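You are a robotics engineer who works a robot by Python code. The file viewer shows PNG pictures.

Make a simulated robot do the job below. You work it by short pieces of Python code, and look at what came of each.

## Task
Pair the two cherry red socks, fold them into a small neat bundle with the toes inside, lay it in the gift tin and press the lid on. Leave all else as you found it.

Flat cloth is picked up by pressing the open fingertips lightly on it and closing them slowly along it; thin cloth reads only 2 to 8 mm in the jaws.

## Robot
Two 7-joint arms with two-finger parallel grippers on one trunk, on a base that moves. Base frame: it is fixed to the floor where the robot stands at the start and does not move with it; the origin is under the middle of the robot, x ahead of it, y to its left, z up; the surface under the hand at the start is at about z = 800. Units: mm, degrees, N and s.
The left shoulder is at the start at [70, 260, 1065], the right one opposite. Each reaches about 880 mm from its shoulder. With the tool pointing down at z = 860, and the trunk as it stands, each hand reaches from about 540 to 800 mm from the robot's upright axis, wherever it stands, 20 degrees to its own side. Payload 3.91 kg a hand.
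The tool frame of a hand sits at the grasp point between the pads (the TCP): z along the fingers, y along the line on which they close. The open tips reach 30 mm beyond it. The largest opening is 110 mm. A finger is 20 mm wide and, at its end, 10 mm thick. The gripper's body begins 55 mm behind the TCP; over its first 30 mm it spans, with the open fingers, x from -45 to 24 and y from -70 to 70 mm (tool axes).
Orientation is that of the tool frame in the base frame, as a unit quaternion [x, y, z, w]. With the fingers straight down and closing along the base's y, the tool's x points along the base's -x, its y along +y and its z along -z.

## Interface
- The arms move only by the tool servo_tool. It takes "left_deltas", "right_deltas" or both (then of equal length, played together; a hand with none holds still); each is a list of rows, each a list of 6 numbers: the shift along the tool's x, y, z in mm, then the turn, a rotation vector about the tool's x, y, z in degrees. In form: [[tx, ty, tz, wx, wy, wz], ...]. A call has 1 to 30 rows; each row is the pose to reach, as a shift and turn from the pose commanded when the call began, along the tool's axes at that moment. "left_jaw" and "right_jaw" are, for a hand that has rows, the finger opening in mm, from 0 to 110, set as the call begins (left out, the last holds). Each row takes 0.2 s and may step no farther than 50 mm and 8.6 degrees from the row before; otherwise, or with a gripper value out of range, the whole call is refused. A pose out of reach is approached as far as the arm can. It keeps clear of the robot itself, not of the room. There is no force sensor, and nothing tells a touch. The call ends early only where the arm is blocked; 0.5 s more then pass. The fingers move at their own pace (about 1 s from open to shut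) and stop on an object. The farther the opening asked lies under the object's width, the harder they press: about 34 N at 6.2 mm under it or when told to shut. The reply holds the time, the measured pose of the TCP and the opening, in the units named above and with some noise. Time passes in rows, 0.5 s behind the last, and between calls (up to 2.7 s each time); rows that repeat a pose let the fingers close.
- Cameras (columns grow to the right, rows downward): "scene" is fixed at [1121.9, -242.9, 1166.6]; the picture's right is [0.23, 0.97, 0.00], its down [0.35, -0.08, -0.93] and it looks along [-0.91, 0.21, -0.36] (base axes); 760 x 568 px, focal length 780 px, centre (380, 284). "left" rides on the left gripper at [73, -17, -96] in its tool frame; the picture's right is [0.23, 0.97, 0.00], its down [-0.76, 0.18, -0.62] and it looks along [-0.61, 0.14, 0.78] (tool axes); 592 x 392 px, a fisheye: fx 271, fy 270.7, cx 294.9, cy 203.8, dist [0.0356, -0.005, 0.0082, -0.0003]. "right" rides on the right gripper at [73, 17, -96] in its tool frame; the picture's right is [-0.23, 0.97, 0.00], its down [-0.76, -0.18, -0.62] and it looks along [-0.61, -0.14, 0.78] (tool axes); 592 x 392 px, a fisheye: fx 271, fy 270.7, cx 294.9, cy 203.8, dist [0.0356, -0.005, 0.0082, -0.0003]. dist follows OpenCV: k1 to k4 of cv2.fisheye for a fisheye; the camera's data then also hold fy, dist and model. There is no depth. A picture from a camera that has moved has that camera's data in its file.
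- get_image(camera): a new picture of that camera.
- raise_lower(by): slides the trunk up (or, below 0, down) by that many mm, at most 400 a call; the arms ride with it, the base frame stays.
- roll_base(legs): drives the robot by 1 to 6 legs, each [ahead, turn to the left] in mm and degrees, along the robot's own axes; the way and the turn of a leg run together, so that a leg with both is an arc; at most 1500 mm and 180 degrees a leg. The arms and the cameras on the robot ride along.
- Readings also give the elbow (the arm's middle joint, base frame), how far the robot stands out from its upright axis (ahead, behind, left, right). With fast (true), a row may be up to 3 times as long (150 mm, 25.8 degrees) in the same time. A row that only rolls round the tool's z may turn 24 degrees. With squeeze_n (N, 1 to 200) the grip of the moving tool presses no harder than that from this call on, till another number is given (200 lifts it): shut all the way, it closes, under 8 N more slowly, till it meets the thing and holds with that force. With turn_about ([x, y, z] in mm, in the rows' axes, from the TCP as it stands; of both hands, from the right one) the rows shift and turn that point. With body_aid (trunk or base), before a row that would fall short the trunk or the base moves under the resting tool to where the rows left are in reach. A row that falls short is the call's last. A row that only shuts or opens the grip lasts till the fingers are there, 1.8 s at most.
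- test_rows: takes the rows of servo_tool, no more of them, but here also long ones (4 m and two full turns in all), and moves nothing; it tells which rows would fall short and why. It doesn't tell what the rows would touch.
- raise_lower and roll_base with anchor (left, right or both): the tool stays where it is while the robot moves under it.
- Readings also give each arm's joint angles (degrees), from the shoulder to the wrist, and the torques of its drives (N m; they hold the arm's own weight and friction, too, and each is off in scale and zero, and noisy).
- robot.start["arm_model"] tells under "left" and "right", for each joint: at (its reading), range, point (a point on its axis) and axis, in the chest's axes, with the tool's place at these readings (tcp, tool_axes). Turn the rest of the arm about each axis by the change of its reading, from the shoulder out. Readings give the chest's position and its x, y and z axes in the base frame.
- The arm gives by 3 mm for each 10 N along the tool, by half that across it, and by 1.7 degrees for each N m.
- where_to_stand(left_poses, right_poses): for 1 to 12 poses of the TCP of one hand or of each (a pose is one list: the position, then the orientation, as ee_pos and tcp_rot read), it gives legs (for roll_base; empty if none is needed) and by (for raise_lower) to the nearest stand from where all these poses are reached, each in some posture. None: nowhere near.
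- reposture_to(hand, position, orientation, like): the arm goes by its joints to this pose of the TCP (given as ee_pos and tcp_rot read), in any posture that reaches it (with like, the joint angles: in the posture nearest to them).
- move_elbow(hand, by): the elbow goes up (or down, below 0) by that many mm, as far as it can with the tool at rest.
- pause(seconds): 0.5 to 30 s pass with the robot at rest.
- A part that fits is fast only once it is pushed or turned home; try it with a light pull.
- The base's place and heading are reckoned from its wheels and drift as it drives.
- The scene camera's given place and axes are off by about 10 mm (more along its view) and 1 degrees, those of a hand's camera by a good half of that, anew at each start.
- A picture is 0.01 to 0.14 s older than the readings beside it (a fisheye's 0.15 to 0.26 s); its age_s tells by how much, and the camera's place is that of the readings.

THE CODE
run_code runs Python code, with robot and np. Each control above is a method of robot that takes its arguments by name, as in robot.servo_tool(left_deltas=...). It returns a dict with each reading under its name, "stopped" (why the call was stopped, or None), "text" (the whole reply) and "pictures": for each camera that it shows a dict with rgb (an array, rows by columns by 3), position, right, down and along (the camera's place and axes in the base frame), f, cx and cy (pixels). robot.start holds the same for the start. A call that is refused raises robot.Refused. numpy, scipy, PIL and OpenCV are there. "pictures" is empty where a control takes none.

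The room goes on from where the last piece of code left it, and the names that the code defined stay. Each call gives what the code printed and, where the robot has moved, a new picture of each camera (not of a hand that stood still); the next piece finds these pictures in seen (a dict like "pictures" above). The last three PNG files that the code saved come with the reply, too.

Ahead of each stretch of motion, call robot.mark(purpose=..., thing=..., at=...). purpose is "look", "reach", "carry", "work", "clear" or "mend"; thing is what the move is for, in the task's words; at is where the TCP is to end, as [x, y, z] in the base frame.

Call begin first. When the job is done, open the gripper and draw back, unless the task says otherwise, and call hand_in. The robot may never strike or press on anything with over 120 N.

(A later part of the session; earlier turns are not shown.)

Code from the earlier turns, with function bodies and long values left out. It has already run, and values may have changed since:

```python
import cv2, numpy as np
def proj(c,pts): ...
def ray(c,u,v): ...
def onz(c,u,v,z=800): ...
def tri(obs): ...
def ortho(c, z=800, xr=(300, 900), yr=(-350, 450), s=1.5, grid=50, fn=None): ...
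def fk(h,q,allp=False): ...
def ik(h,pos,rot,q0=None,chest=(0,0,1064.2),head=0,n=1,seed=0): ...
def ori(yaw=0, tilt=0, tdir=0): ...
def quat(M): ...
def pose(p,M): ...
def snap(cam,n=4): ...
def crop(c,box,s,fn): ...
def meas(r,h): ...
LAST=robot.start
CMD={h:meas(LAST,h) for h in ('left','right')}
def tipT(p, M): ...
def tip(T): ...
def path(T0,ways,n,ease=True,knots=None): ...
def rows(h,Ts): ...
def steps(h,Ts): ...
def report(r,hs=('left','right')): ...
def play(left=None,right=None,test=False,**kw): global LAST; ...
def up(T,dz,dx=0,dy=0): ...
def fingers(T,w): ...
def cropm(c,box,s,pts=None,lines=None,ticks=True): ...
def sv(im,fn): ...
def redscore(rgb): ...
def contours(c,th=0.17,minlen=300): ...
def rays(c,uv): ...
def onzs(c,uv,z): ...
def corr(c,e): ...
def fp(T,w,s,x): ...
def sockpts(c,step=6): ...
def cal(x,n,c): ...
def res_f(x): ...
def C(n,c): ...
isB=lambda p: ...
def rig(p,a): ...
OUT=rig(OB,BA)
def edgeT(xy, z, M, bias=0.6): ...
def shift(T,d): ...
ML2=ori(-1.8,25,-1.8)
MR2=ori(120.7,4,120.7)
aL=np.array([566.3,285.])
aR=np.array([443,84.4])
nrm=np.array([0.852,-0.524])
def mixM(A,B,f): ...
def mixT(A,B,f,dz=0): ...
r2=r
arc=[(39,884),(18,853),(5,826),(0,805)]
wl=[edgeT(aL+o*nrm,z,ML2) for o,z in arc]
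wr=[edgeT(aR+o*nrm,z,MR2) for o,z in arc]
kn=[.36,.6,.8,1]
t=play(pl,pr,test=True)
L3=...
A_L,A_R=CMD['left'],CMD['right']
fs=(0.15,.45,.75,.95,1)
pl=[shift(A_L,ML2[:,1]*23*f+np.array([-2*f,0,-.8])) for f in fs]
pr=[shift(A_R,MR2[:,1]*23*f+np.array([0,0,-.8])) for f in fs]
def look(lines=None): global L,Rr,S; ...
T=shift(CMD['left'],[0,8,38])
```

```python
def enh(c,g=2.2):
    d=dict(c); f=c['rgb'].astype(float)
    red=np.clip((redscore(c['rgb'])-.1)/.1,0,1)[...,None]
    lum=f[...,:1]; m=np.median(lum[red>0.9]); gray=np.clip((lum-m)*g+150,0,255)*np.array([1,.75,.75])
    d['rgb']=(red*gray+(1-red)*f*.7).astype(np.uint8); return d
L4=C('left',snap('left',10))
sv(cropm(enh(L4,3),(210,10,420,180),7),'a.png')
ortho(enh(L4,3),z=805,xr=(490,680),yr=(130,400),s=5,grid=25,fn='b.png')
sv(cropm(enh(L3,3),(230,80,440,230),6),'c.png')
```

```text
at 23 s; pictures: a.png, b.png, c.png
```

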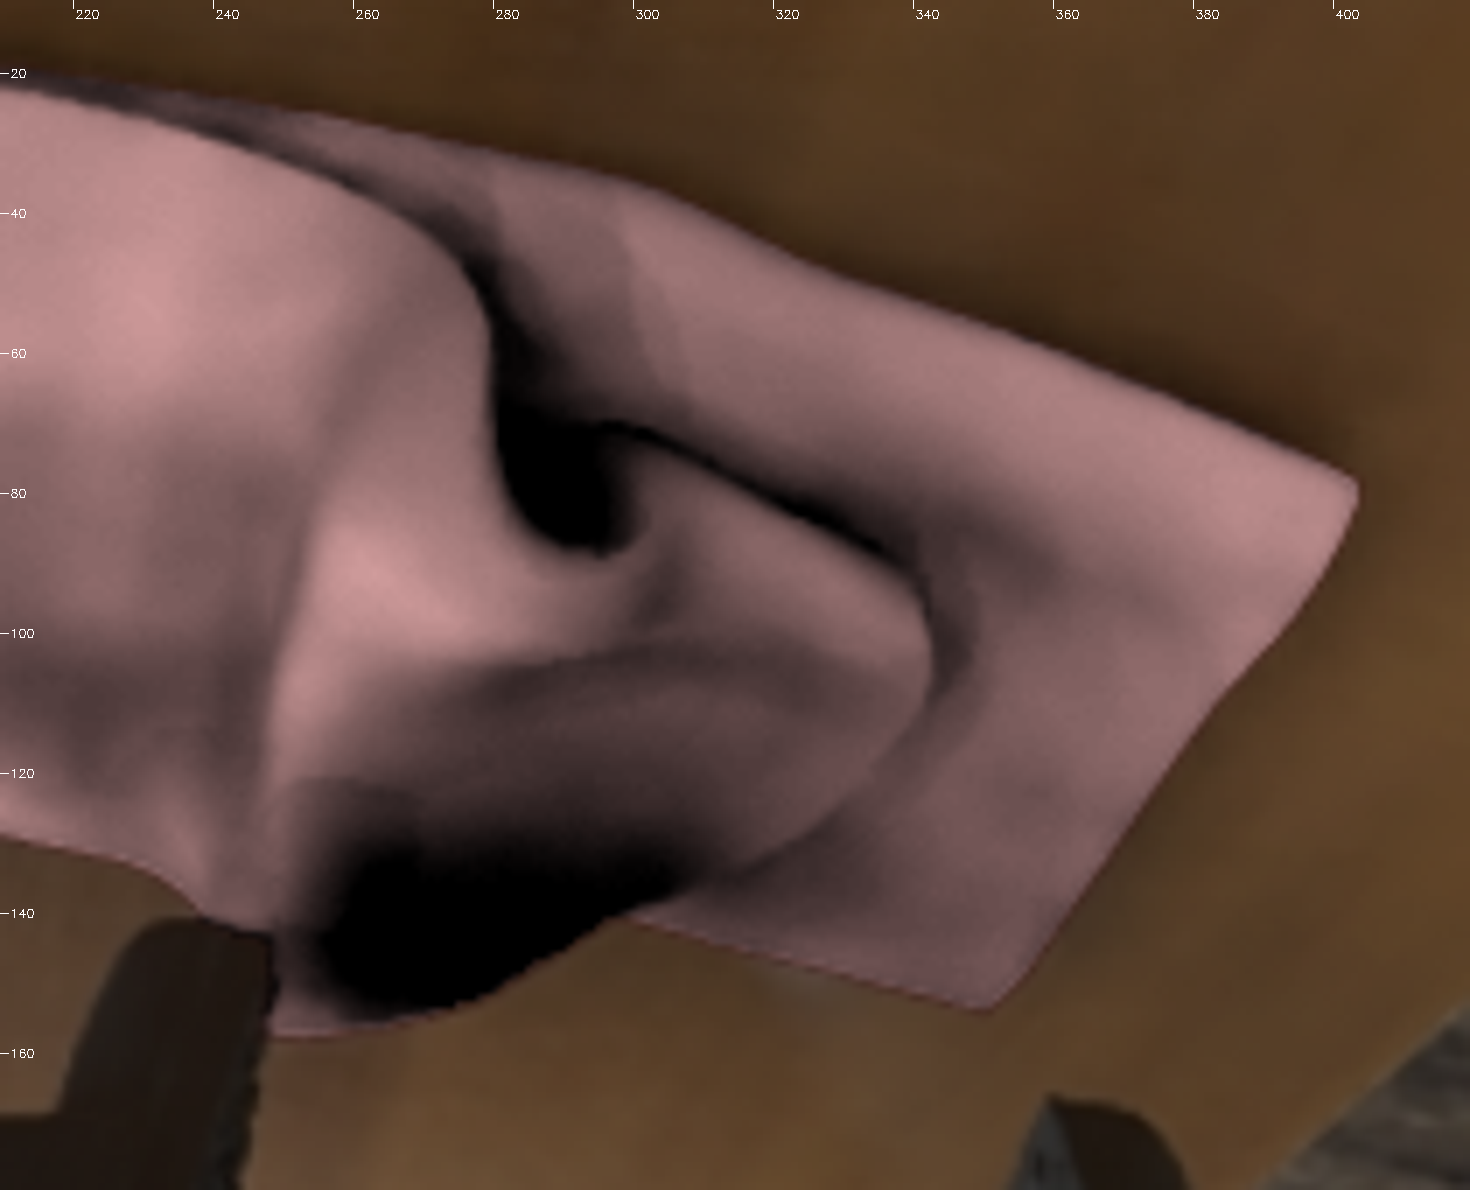

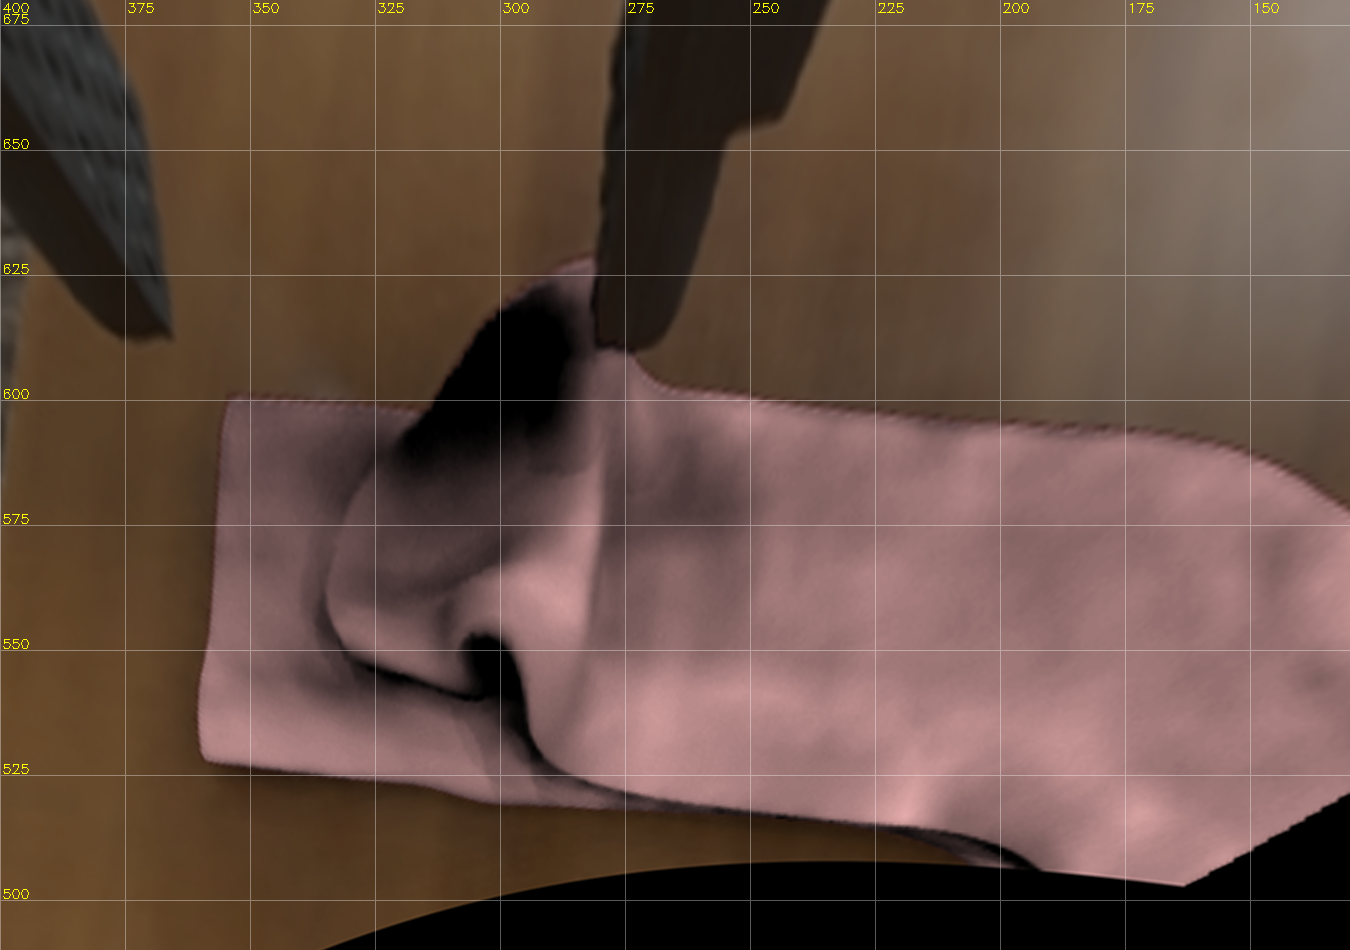

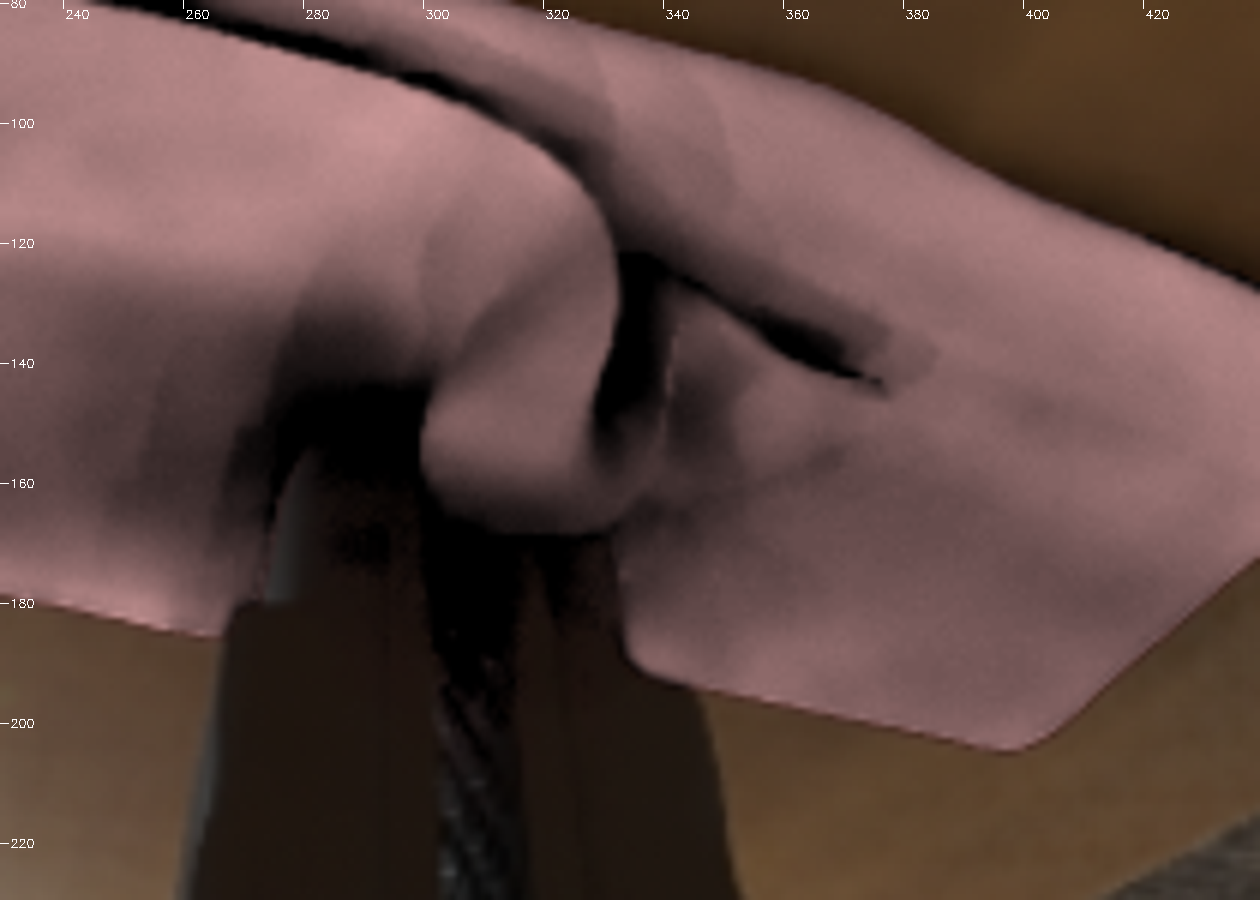

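```python
M=ori(-2,0,0)
T=tipT((564,289,802.8),M)
pl=path(CMD['left'],[up(T,36),T],12,knots=[.55,1])
t=play(pl,test=True)
robot.mark(purpose='mend',thing='fold left in the upper sock cuff',at=T[0].round().tolist())
r=play(pl,left_jaw=42)
L=C('left',snap('left',6)); sv(cropm(enh(L,3),(160,30,460,260),5),'a.png')
```

```text
left steps (np.float64(9.8), np.float64(5.1))
every row is in reach
t 26.0 stopped None
left tcp [562.3 289.9 835.6] tip [562.3 289.7 805.6] meas-cmd [-1.7  0.9  2.8] [-0.34  0.01 -0.29] w 40.3 q [110, 33, -119, 93, -71, 16, 147] tq [20.8, -1.93, 6.99, -0.83, -0.02, 0.01, 0.03]
at 26 s; pictures: scene, left, a.png
```

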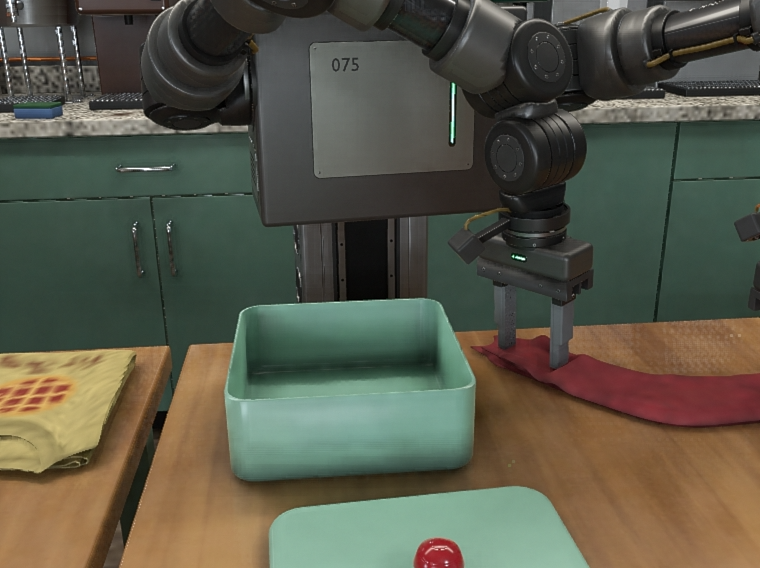

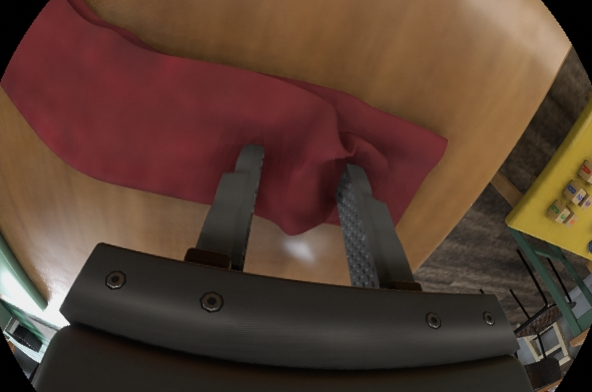

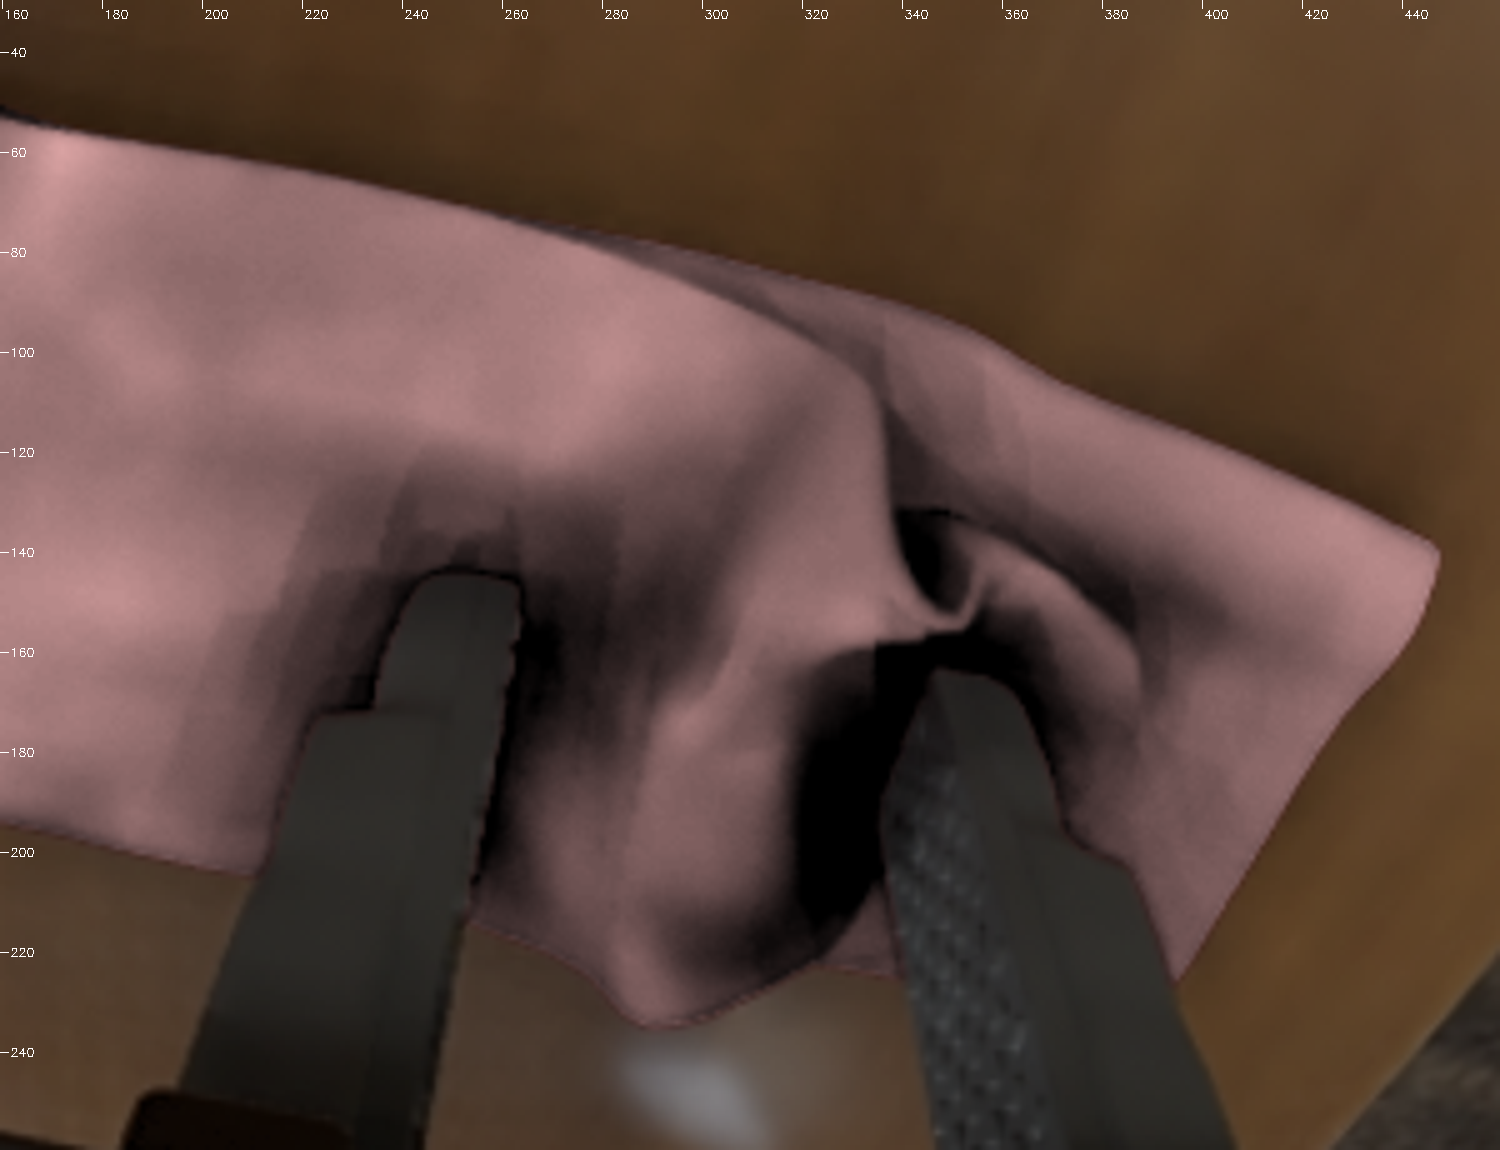

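```python
T0=CMD['left']
robot.mark(purpose='mend',thing='fold left in the upper sock cuff',at=shift(T0,[0,20,0])[0].round().tolist())
r=play([shift(T0,M[:,1]*20*f+[0,0,-.5]) for f in (.3,.75,1)],left_jaw=80)
L=C('left',snap('left',6)); sv(cropm(enh(L,3),(160,30,460,260),5),'a.png')
```

```text
t 27.0 stopped None
left tcp [562.7 309.7 835.3] tip [562.8 309.7 805.3] meas-cmd [-2.   0.7  3. ] [-0.   -0.11 -0.41] w 80.4 q [110, 35, -120, 92, -71, 16, 144] tq [21.12, -2.38, 6.97, -1.08, -0.28, -0.18, 0.08]
at 27 s; pictures: scene, left, a.png
```

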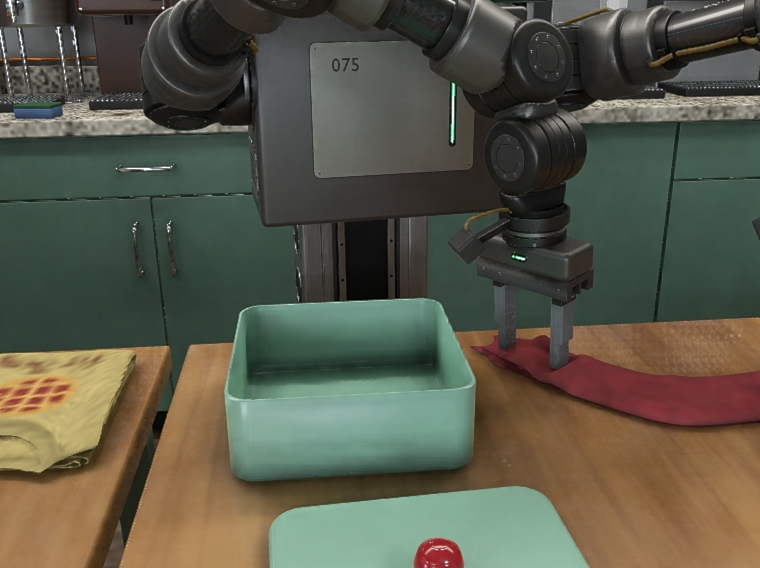

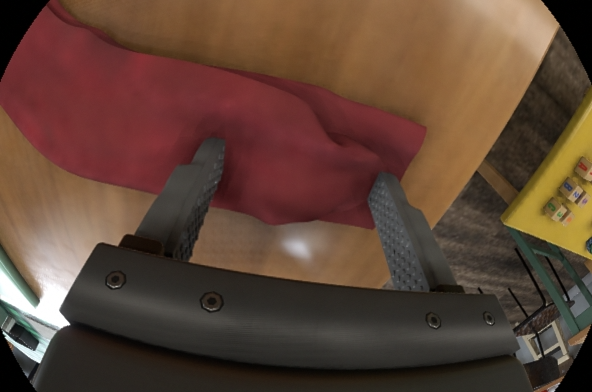

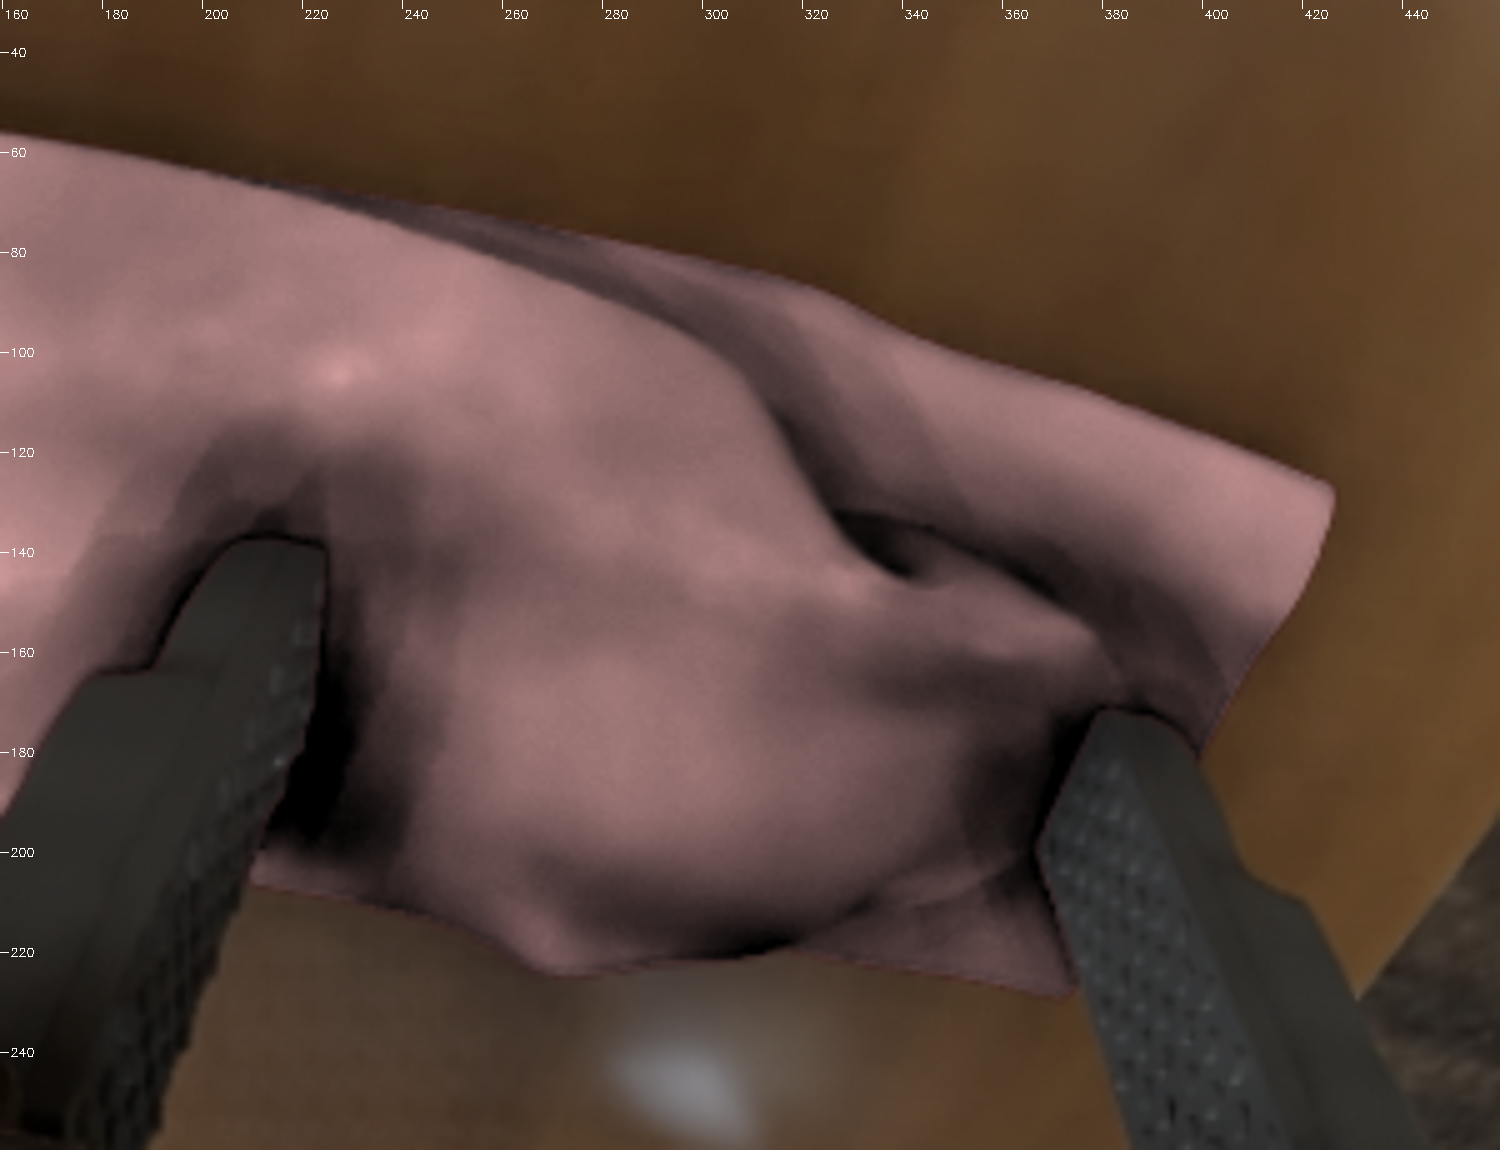

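```python
Rr=C('right',snap('right',8)); S=C('scene',snap('scene',6))
ortho(enh(Rr,3),z=805,xr=(320,640),yr=(-30,260),s=4,grid=25,fn='a.png')
ortho(enh(S,3),z=805,xr=(320,640),yr=(-30,260),s=4,grid=25,fn='b.png')
ortho(enh(L,3),z=805,xr=(440,660),yr=(80,400),s=4,grid=25,fn='c.png')
```

```text
at 27 s; pictures: a.png, b.png, c.png
```

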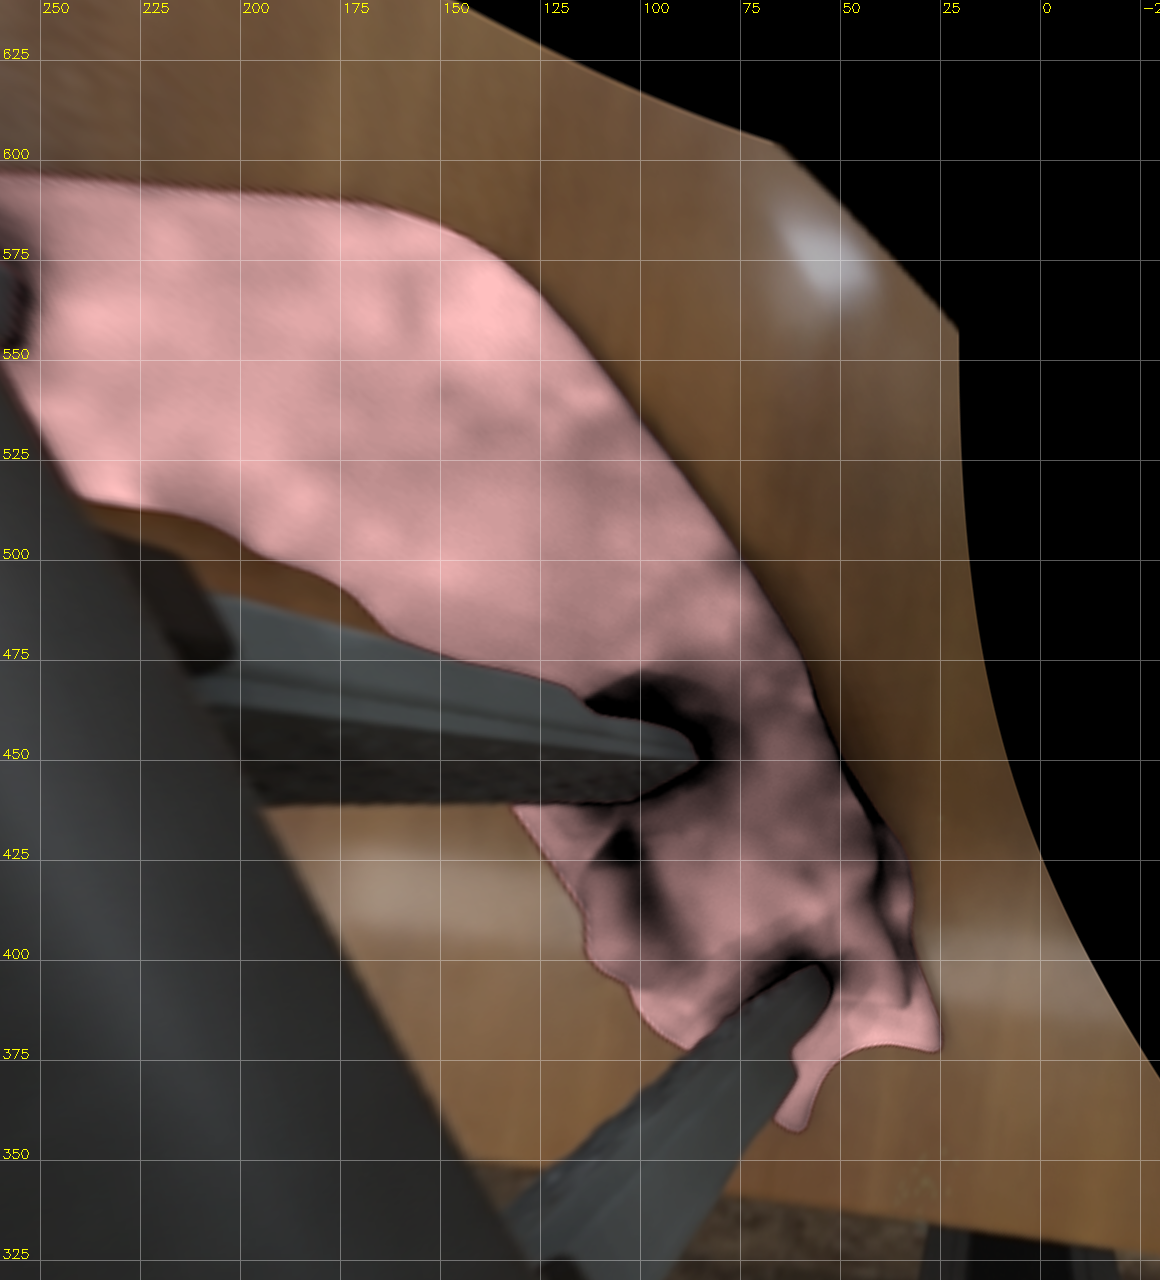

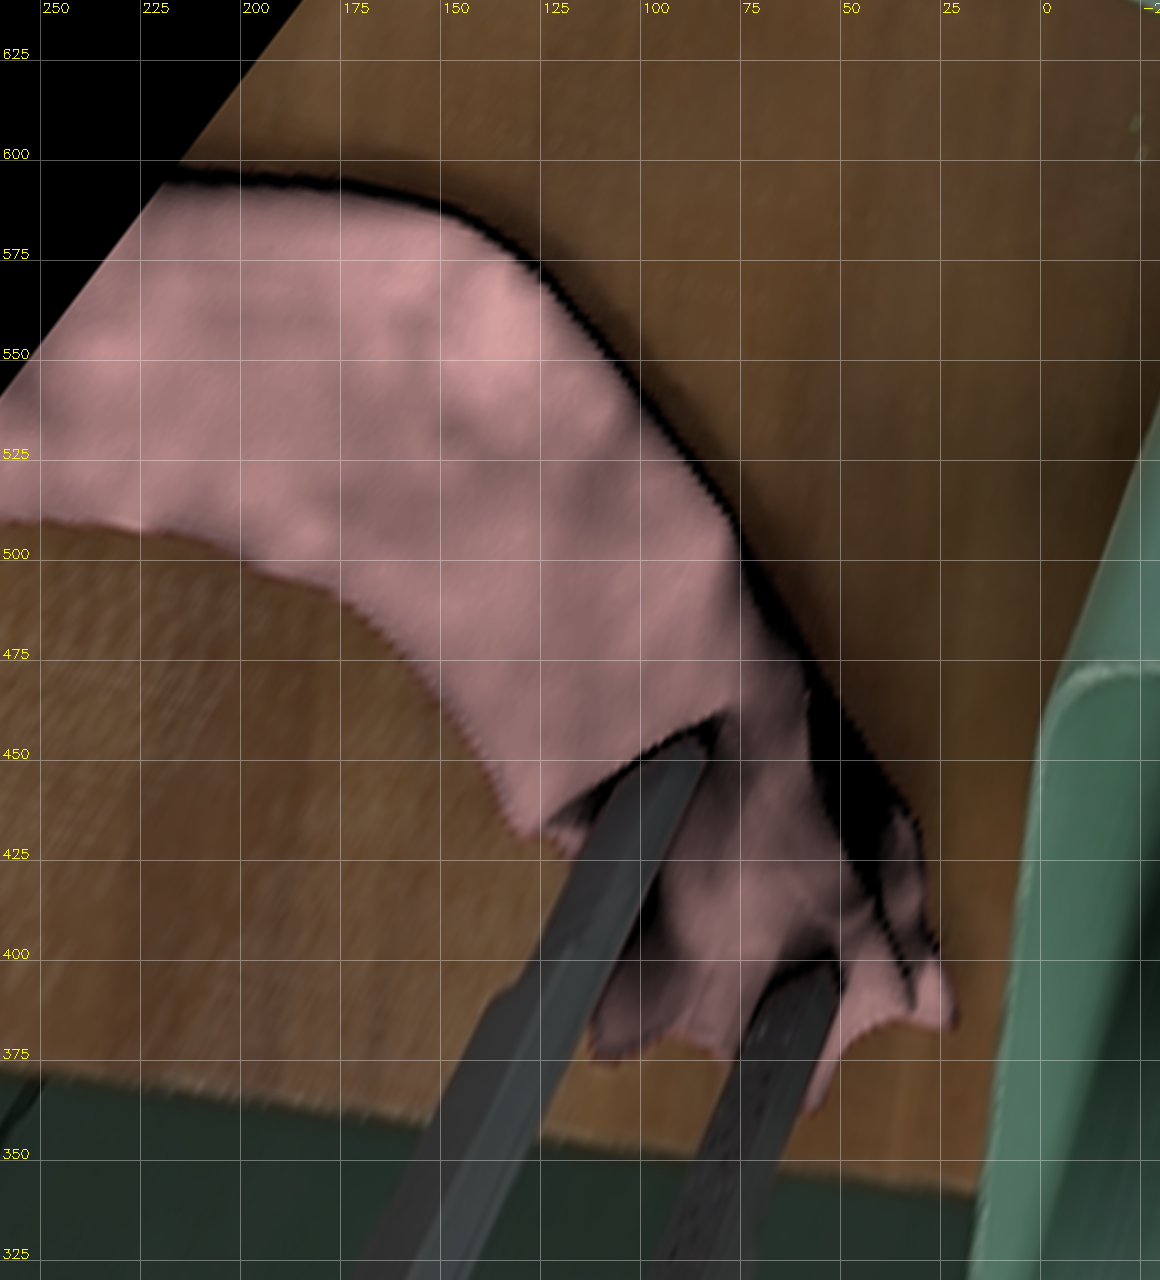

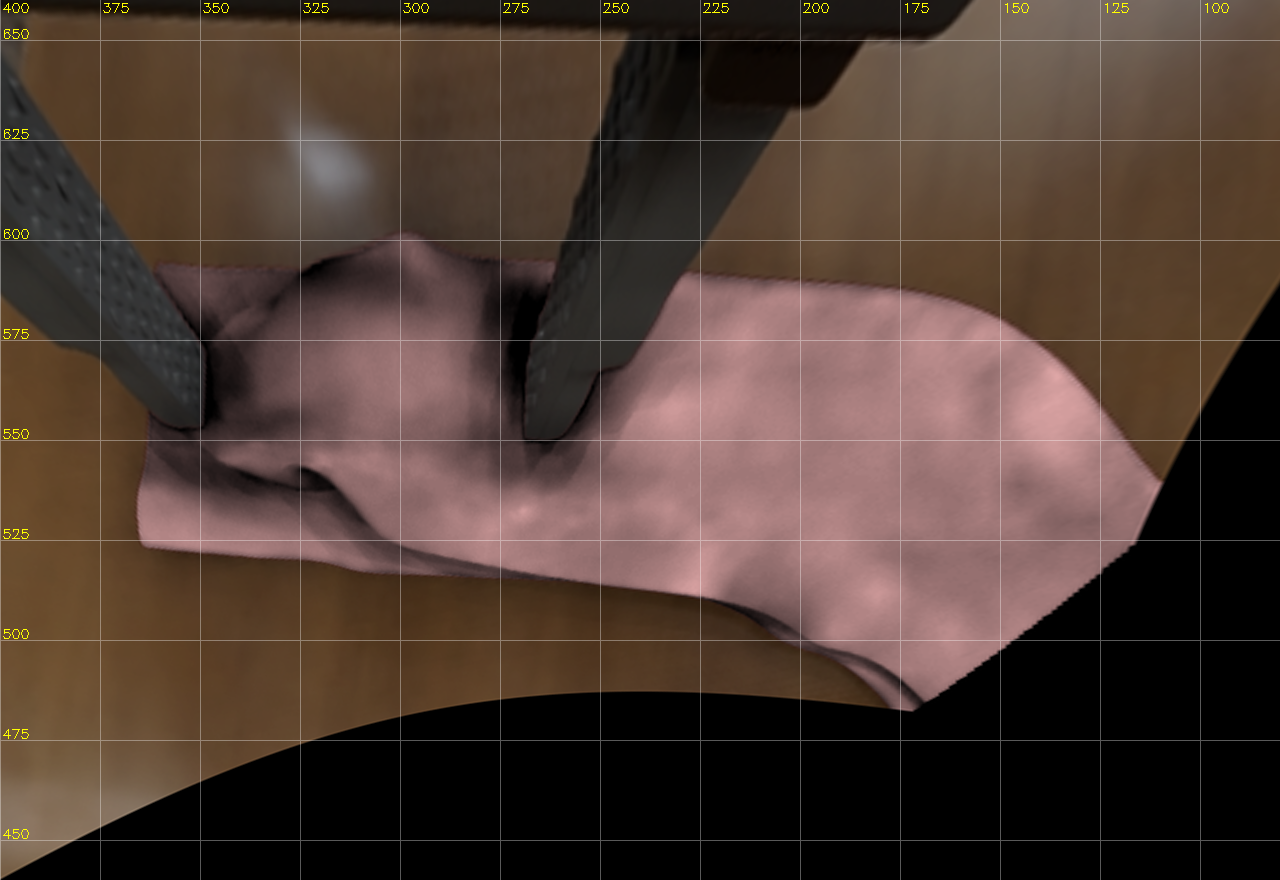

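```python
poses={'toepick':tipT((412,72,804),ori(122)),
'toeplace':tipT((553,219,825),ori(156.5,45,246.5)),
'cuffpick':tipT((558,340,804),ori(178)),
'cuffplace':tipT((525,155,840),ori(156.5,45,66.5)),
'cuffplace30':tipT((525,155,840),ori(156.5,30,66.5)),
'bundle':tipT((538,175,803),ori(66.5)),
'overtin':tipT((495,-110,910),ori(84)),
'tin':tipT((495,-110,805),ori(84)),
'tin15':tipT((495,-120,805),ori(84,15,-96))}
for cz in (1200,1260,1320,1380):
    q=np.array(LAST['left_joint angles'],float); q[6]=40; print('chest',cz)
    for k,T in poses.items():
        e,q=ik('left',T[0],T[1],q0=q,chest=(0,0,cz),n=1); print('  ',k,round(e,1),q.round())
for cz in (1064,1120,1200):
    for tl in (0,10,20):
        M=ori(-6,tl,-6); e,q=ik('right',(749,-121,838),M,q0=[110,10,-120,50,-60,30,150],chest=(0,0,cz)); e2,q2=ik('right',(497,-128,900),M,q0=q,chest=(0,0,cz)); print(cz,tl,round(e,1),q.round(),round(e2,1),q2.round())
```

```text
chest 1200
   toepick 0.0 [  94.    6. -118.  112.  -63.   -7.  -45.]
   toeplace 0.0 [  86.   33. -119.   66.  -45.   53.  -69.]
   cuffpick 0.0 [  97.   35. -127.   87.  -58.    7.  -40.]
   cuffplace 0.0 [  98.  -19. -140.   87.  -82.    3.  -11.]
   cuffplace30 0.0 [ 102.   -8. -134.   94.  -73.    2.  -15.]
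   bundle 0.0 [ 105.    9. -145.   95.  -37.   11. -120.]
   overtin 0.0 [ 107.  -21. -119.   72.  -61.   26.  -91.]
   tin 0.0 [  89.  -21. -114.   61.  -69.   10. -102.]
   tin15 0.0 [  87.  -10. -111.   73.  -55.    6. -101.]
chest 1260
   toepick 0.0 [  87.    5. -122.  105.  -59.  -11.  -50.]
   toeplace 0.0 [  82.   29. -128.   60.  -31.   56.  -64.]
   cuffpick 0.0 [  93.   31. -136.   82.  -46.    8.  -38.]
   cuffplace 0.0 [  89.  -21. -144.   78.  -81.   -1.  -13.]
   cuffplace30 0.0 [  95.   -9. -138.   88.  -71.   -2.  -17.]
   bundle 0.0 [  97.    8. -145.   88.  -36.    8. -123.]
   overtin 0.0 [  95.  -20. -113.   66.  -69.   15.  -98.]
   tin 0.8 [  69.  -21.  -87.   42.  -82.  -20. -125.]
   tin15 0.0 [  65.   -9.  -81.   58.  -74.  -19. -127.]
chest 1320
   toepick 0.0 [  80.    4. -125.   97.  -55.  -14.  -56.]
   toeplace 0.0 [  74.   24. -132.   48.  -21.   60.  -62.]
   cuffpick 0.0 [  87.   27. -141.   75.  -38.    9.  -38.]
   cuffplace 0.0 [  79.  -21. -145.   65.  -81.   -6.  -19.]
   cuffplace30 0.0 [  86.  -10. -140.   79.  -69.   -6.  -20.]
   bundle 0.0 [  89.    7. -145.   80.  -35.    7. -127.]
   overtin 0.0 [  80.  -20. -101.   53.  -79.   -3. -112.]
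   tin 5.1 [  49.  -21.  -45.   34.  -71.  -67. -162.]
   tin15 0.0 [  43.  -15.  -38.   45.  -71.  -60. -167.]
chest 1380
   toepick 0.0 [  74.    1. -132.   88.  -48.  -14.  -61.]
   toeplace 0.0 [  63.   15. -135.   25.  -14.   71.  -60.]
   cuffpick 0.0 [  78.   23. -141.   64.  -34.   11.  -40.]
   cuffplace 0.0 [  67.  -21. -145.   47.  -80.  -12.  -29.]
   cuffplace30 0.0 [  76.  -10. -138.   66.  -70.  -11.  -28.]
   bundle 0.0 [  80.    5. -145.   69.  -34.    7. -131.]
   overtin 2.5 [  66.  -21.  -83.   39.  -81.  -26. -129.]
   tin 12.2 [  48.  -21.  -56.   27.  -57.  -56. -170.]
   tin15 0.0 [  48.  -16.  -57.   30.  -58.  -39. -170.]
1064 0 38.1 [  99.  -10. -145.   27.  -60.   52.  146.] 35.0 [ 110.   18. -102.   96.  -82.   21.  170.]
1064 10 7.9 [  98.  -12. -145.   24.  -58.   46.  146.] 57.4 [ 109.   20. -100.  101.  -82.   12.  170.]
1064 20 0.0 [ 101.   -3. -126.   42.  -60.   18.  148.] 77.9 [107.  23. -96. 106. -82.   1. 170.]
1120 0 38.3 [  94.  -10. -145.   24.  -57.   49.  147.] 34.7 [ 102.   19. -100.   97.  -82.   13.  170.]
1120 10 8.8 [  92.  -12. -145.   22.  -55.   43.  148.] 56.0 [100.  21. -97. 102. -82.   3. 170.]
1120 20 0.0 [  96.   -4. -128.   40.  -56.   16.  149.] 74.8 [ 96.  25. -93. 107. -82. -10. 170.]
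1200 0 45.3 [  86.  -10. -145.   21.  -51.   44.  148.] 24.7 [ 89.  19. -97.  96. -82.   1. 170.]
1200 10 17.0 [  84.  -12. -145.   19.  -49.   38.  149.] 43.8 [ 86.  22. -94. 101. -82. -11. 170.]
1200 20 0.0 [  86.   -7. -133.   30.  -49.   17.  149.] 59.3 [ 82.  25. -90. 107. -82. -25. 170.]
at 27 s; pictures: none, as the robot has not moved
```

```python
poses={'toepick':tipT((412,72,804),ori(-58)),
'toemid':tipT((470,120,900),ori(-45,20,230)),
'toeplace':tipT((553,219,825),ori(-23.5,45,246.5)),
'cuffpick':tipT((558,340,804),ori(-2)),
'cuffplace':tipT((525,155,840),ori(-23.5,45,66.5)),
'cuffplace30':tipT((525,155,840),ori(-23.5,30,66.5)),
'bundle':tipT((538,175,803),ori(-113.5)),
'overtin':tipT((495,-110,910),ori(-96)),
'tin':tipT((495,-110,805),ori(-96)),
'tin15':tipT((495,-120,805),ori(-96,12,-96))}
for cz in (1064,1130,1200):
    q=np.array(LAST['left_joint angles'],float); print('chest',cz)
    for k,T in poses.items():
        e,q=ik('left',T[0],T[1],q0=q,chest=(0,0,cz),n=1); print('  ',k,round(e,1),q.round())
RH=tipT((440,-200,945),ori(80))
seq=[up(CMD['left'],50),up(poses['toepick'],60)]+[poses[k] for k in ('toepick','toemid','toeplace')]+[up(poses['cuffpick'],60),poses['cuffpick'],up(poses['cuffplace30'],50,20,80),poses['cuffplace30'],poses['cuffplace']]
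t=play(seq,[up(CMD['right'],130)]+[RH]*(len(seq)-1),test=True)
```

```text
chest 1064
   toepick 0.0 [ 107.   10. -104.  120.  -72.    9.  141.]
   toemid 0.0 [ 111.   27. -100.  104.  -71.   34.  127.]
   toeplace 0.0 [  98.   38. -109.   74.  -63.   53.  112.]
   cuffpick 0.0 [ 109.   39. -117.   92.  -75.   14.  140.]
   cuffplace 0.0 [ 118.  -17. -134.   99.  -82.   15.  166.]
   cuffplace30 0.0 [ 120.   -5. -129.  102.  -75.   15.  162.]
   bundle 0.0 [ 121.   13. -138.  101.  -45.   22.   61.]
   overtin 0.0 [ 125.  -20. -117.   72.  -61.   43.   90.]
   tin 0.0 [ 113.  -21. -121.   74.  -56.   31.   93.]
   tin15 0.0 [ 110.  -12. -117.   82.  -49.   23.   94.]
chest 1130
   toepick 0.0 [  97.   10. -106.  117.  -74.   -1.  138.]
   toemid 0.0 [102.  27. -98. 104. -72.  25. 125.]
   toeplace 0.0 [  89.   36. -106.   69.  -63.   49.  106.]
   cuffpick 0.0 [  99.   39. -113.   90.  -73.    7.  138.]
   cuffplace 0.0 [ 109.  -18. -137.   95.  -82.    9.  169.]
   cuffplace30 0.0 [ 112.   -7. -131.  100.  -74.    8.  165.]
   bundle 0.0 [ 114.   11. -142.   99.  -41.   16.   61.]
   overtin 0.0 [ 117.  -20. -119.   74.  -59.   35.   91.]
   tin 0.0 [ 102.  -21. -119.   70.  -61.   22.   88.]
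   tin15 0.0 [ 100.  -12. -115.   78.  -53.   15.   88.]
chest 1200
   toepick 0.0 [  89.    9. -111.  111.  -70.   -9.  134.]
   toemid 0.0 [  95.   27. -102.  102.  -67.   19.  122.]
   toeplace 0.0 [  83.   33. -110.   62.  -57.   50.  103.]
   cuffpick 0.0 [  92.   38. -116.   85.  -65.    3.  136.]
   cuffplace 0.0 [  98.  -19. -140.   87.  -82.    3.  169.]
   cuffplace30 0.0 [ 102.   -8. -134.   94.  -73.    2.  165.]
   bundle 0.0 [ 105.    9. -145.   95.  -37.   11.   60.]
   overtin 0.0 [ 106.  -20. -117.   72.  -63.   25.   88.]
   tin 0.0 [  89.  -21. -114.   61.  -69.   10.   78.]
   tin15 0.0 [  87.  -12. -111.   71.  -58.    7.   79.]
left steps (np.float64(282.2), np.float64(56.0))
right steps (np.float64(276.8), np.float64(40.9))
every row is in reach
at 27 s; pictures: scene
```

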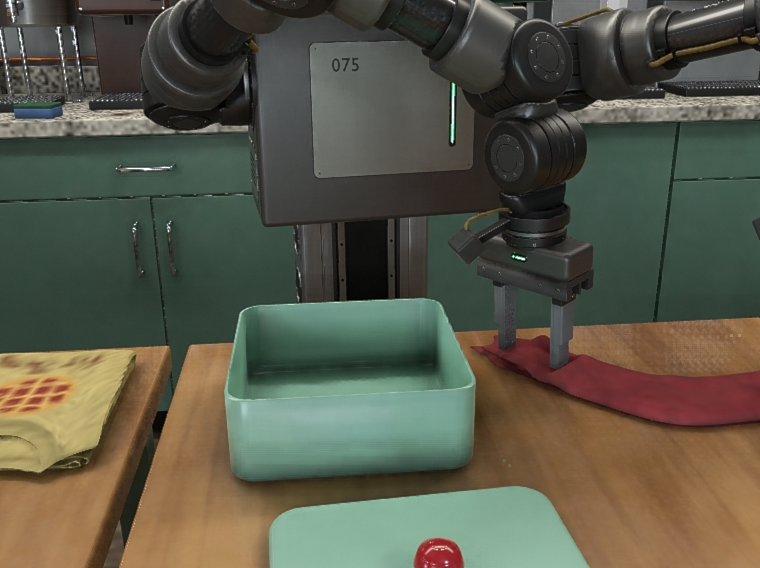

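```python
RH=tipT((590,-330,945),ori(65))
n=20
pr=path(CMD['right'],[up(CMD['right'],45),tipT((445,20,925),ori(115)),RH],n,knots=[.2,.42,1])
pl=path(CMD['left'],[up(CMD['left'],25),tipT((552,285,875),ori(-8))],n,knots=[.3,1])
t=play(pl,pr,test=True)
if 'every row' in t['text']:
    robot.mark(purpose='clear',thing='paired socks',at=RH[0].round().tolist())
    r=play(pl,pr)
    r5=r; L5r=snap('left',8); R5r=snap('right',6); S5r=snap('scene',6); L=C('left',L5r); Rr=C('right',R5r); S=C('scene',S5r)
    sv(cropm(enh(L,3),(40,0,460,240),3),'a.png'); sv(cropm(enh(S,3),(460,300,760,460),4),'b.png')
```

```text
left steps (np.float64(5.6), np.float64(0.6))
right steps (np.float64(49.5), np.float64(5.7))
every row is in reach
t 31.3 stopped None
left tcp [551.2 285.5 905.3] tip [551.3 285.6 875.3] meas-cmd [-0.8  0.5  0.3] [ 0.21 -0.24  0.09] w 80.4 q [120, 32, -122, 97, -73, 23, 143] tq [20.83, -3.31, 7.26, -2.41, 0.01, 0.09, 0.06]
right tcp [ 588.1 -329.7  976.3] tip [ 588.2 -329.6  946.3] meas-cmd [-1.9  0.3  1.3] [ 0.22 -0.13 -0.16] w 56.0 q [130, 26, -137, 82, -68, 38, 74] tq [20.37, -3.65, 5.61, -4.33, 0.06, -0.08, -0.04]
at 31 s; pictures: scene, right, left, a.png, b.png
```

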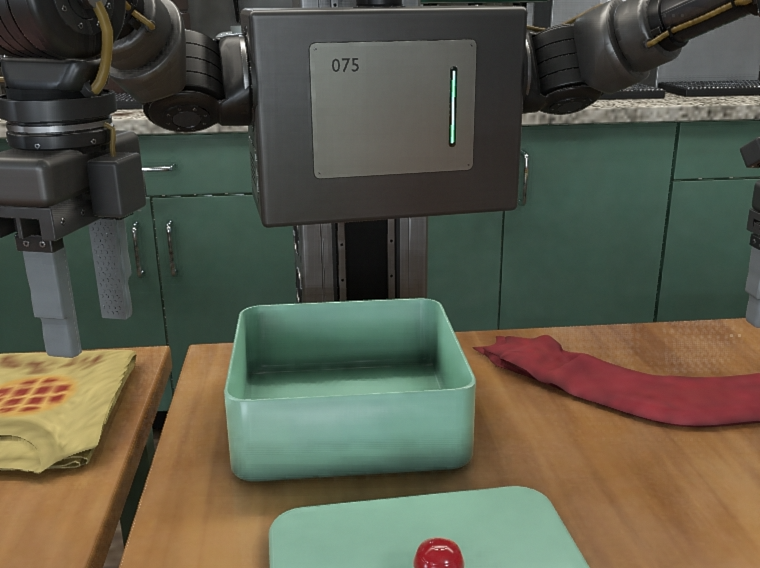

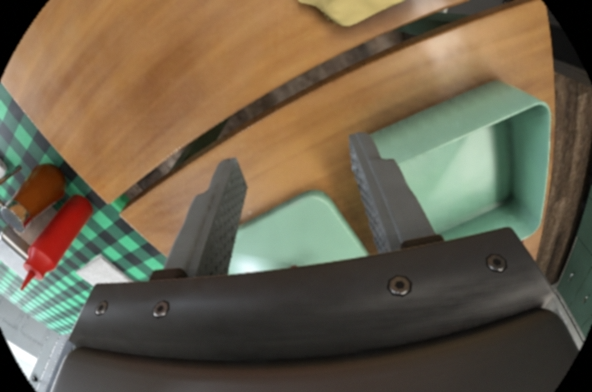

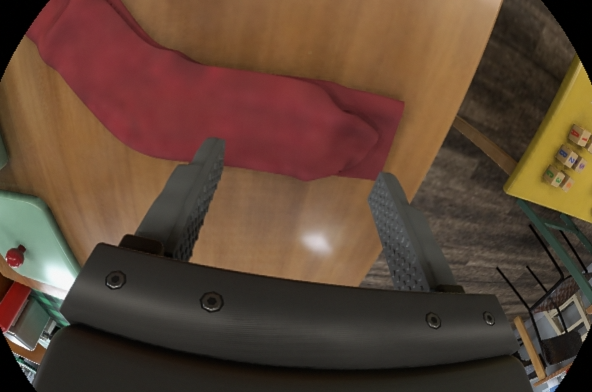

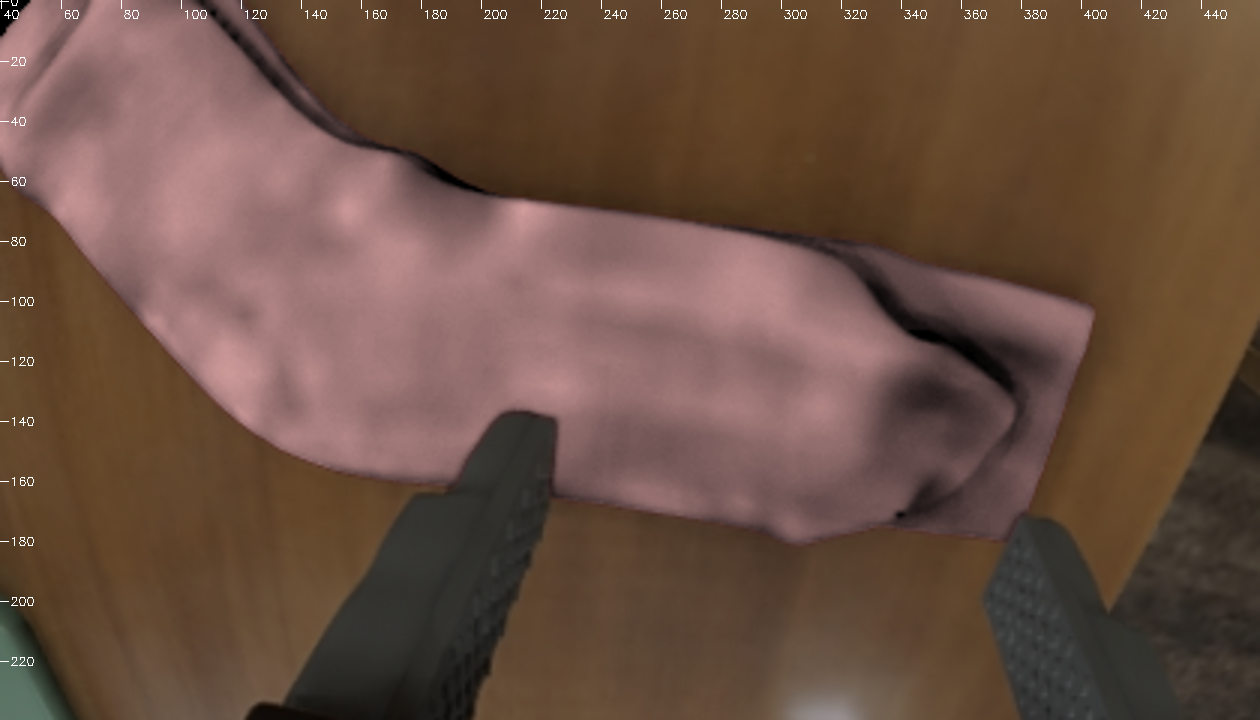

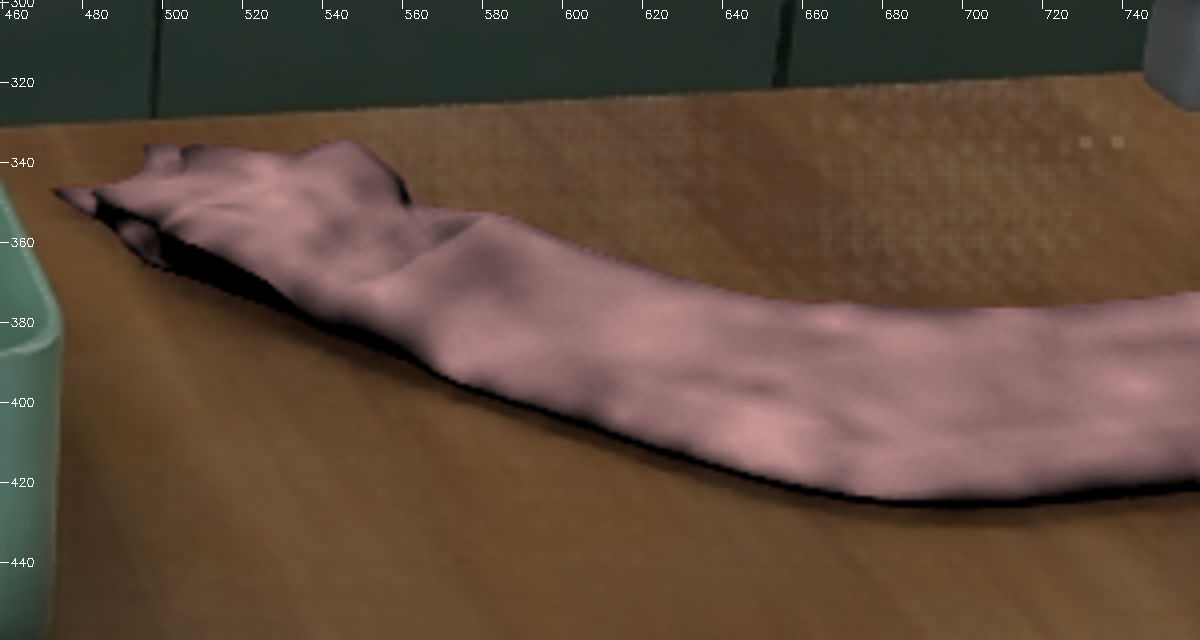

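```python
CMD['left']=mixT(CMD['left'],meas(r5,'left'),.6); CMD['right']=meas(r5,'right')
MT=ori(-57)
T=tipT((415,74,850),MT)
pl=path(CMD['left'],[tipT((470,160,875),ori(-38)),T],12)
t=play(pl,test=True)
robot.mark(purpose='reach',thing='toes of the paired socks',at=T[0].round().tolist())
r=play(pl,left_jaw=48)
r6=r; L6r=snap('left',8); L=C('left',L6r)
sv(cropm(enh(L,3),(140,0,520,240),3),'a.png'); ortho(enh(L,3),z=805,xr=(330,600),yr=(-10,250),s=4,grid=25,fn='b.png')
```

```text
left steps (np.float64(30.0), np.float64(5.5))
every row is in reach
t 34.6 stopped None
left tcp [413.5  73.7 882.8] tip [413.5  73.6 852.8] meas-cmd [-1.5 -0.3  2.8] [-0.1   0.05 -0.23] w 48.2 q [118, 10, -108, 121, -65, 17, 142] tq [19.35, 0.61, 6.9, -1.61, -0.04, 0.04, 0.05]
at 35 s; pictures: scene, left, a.png, b.png
```

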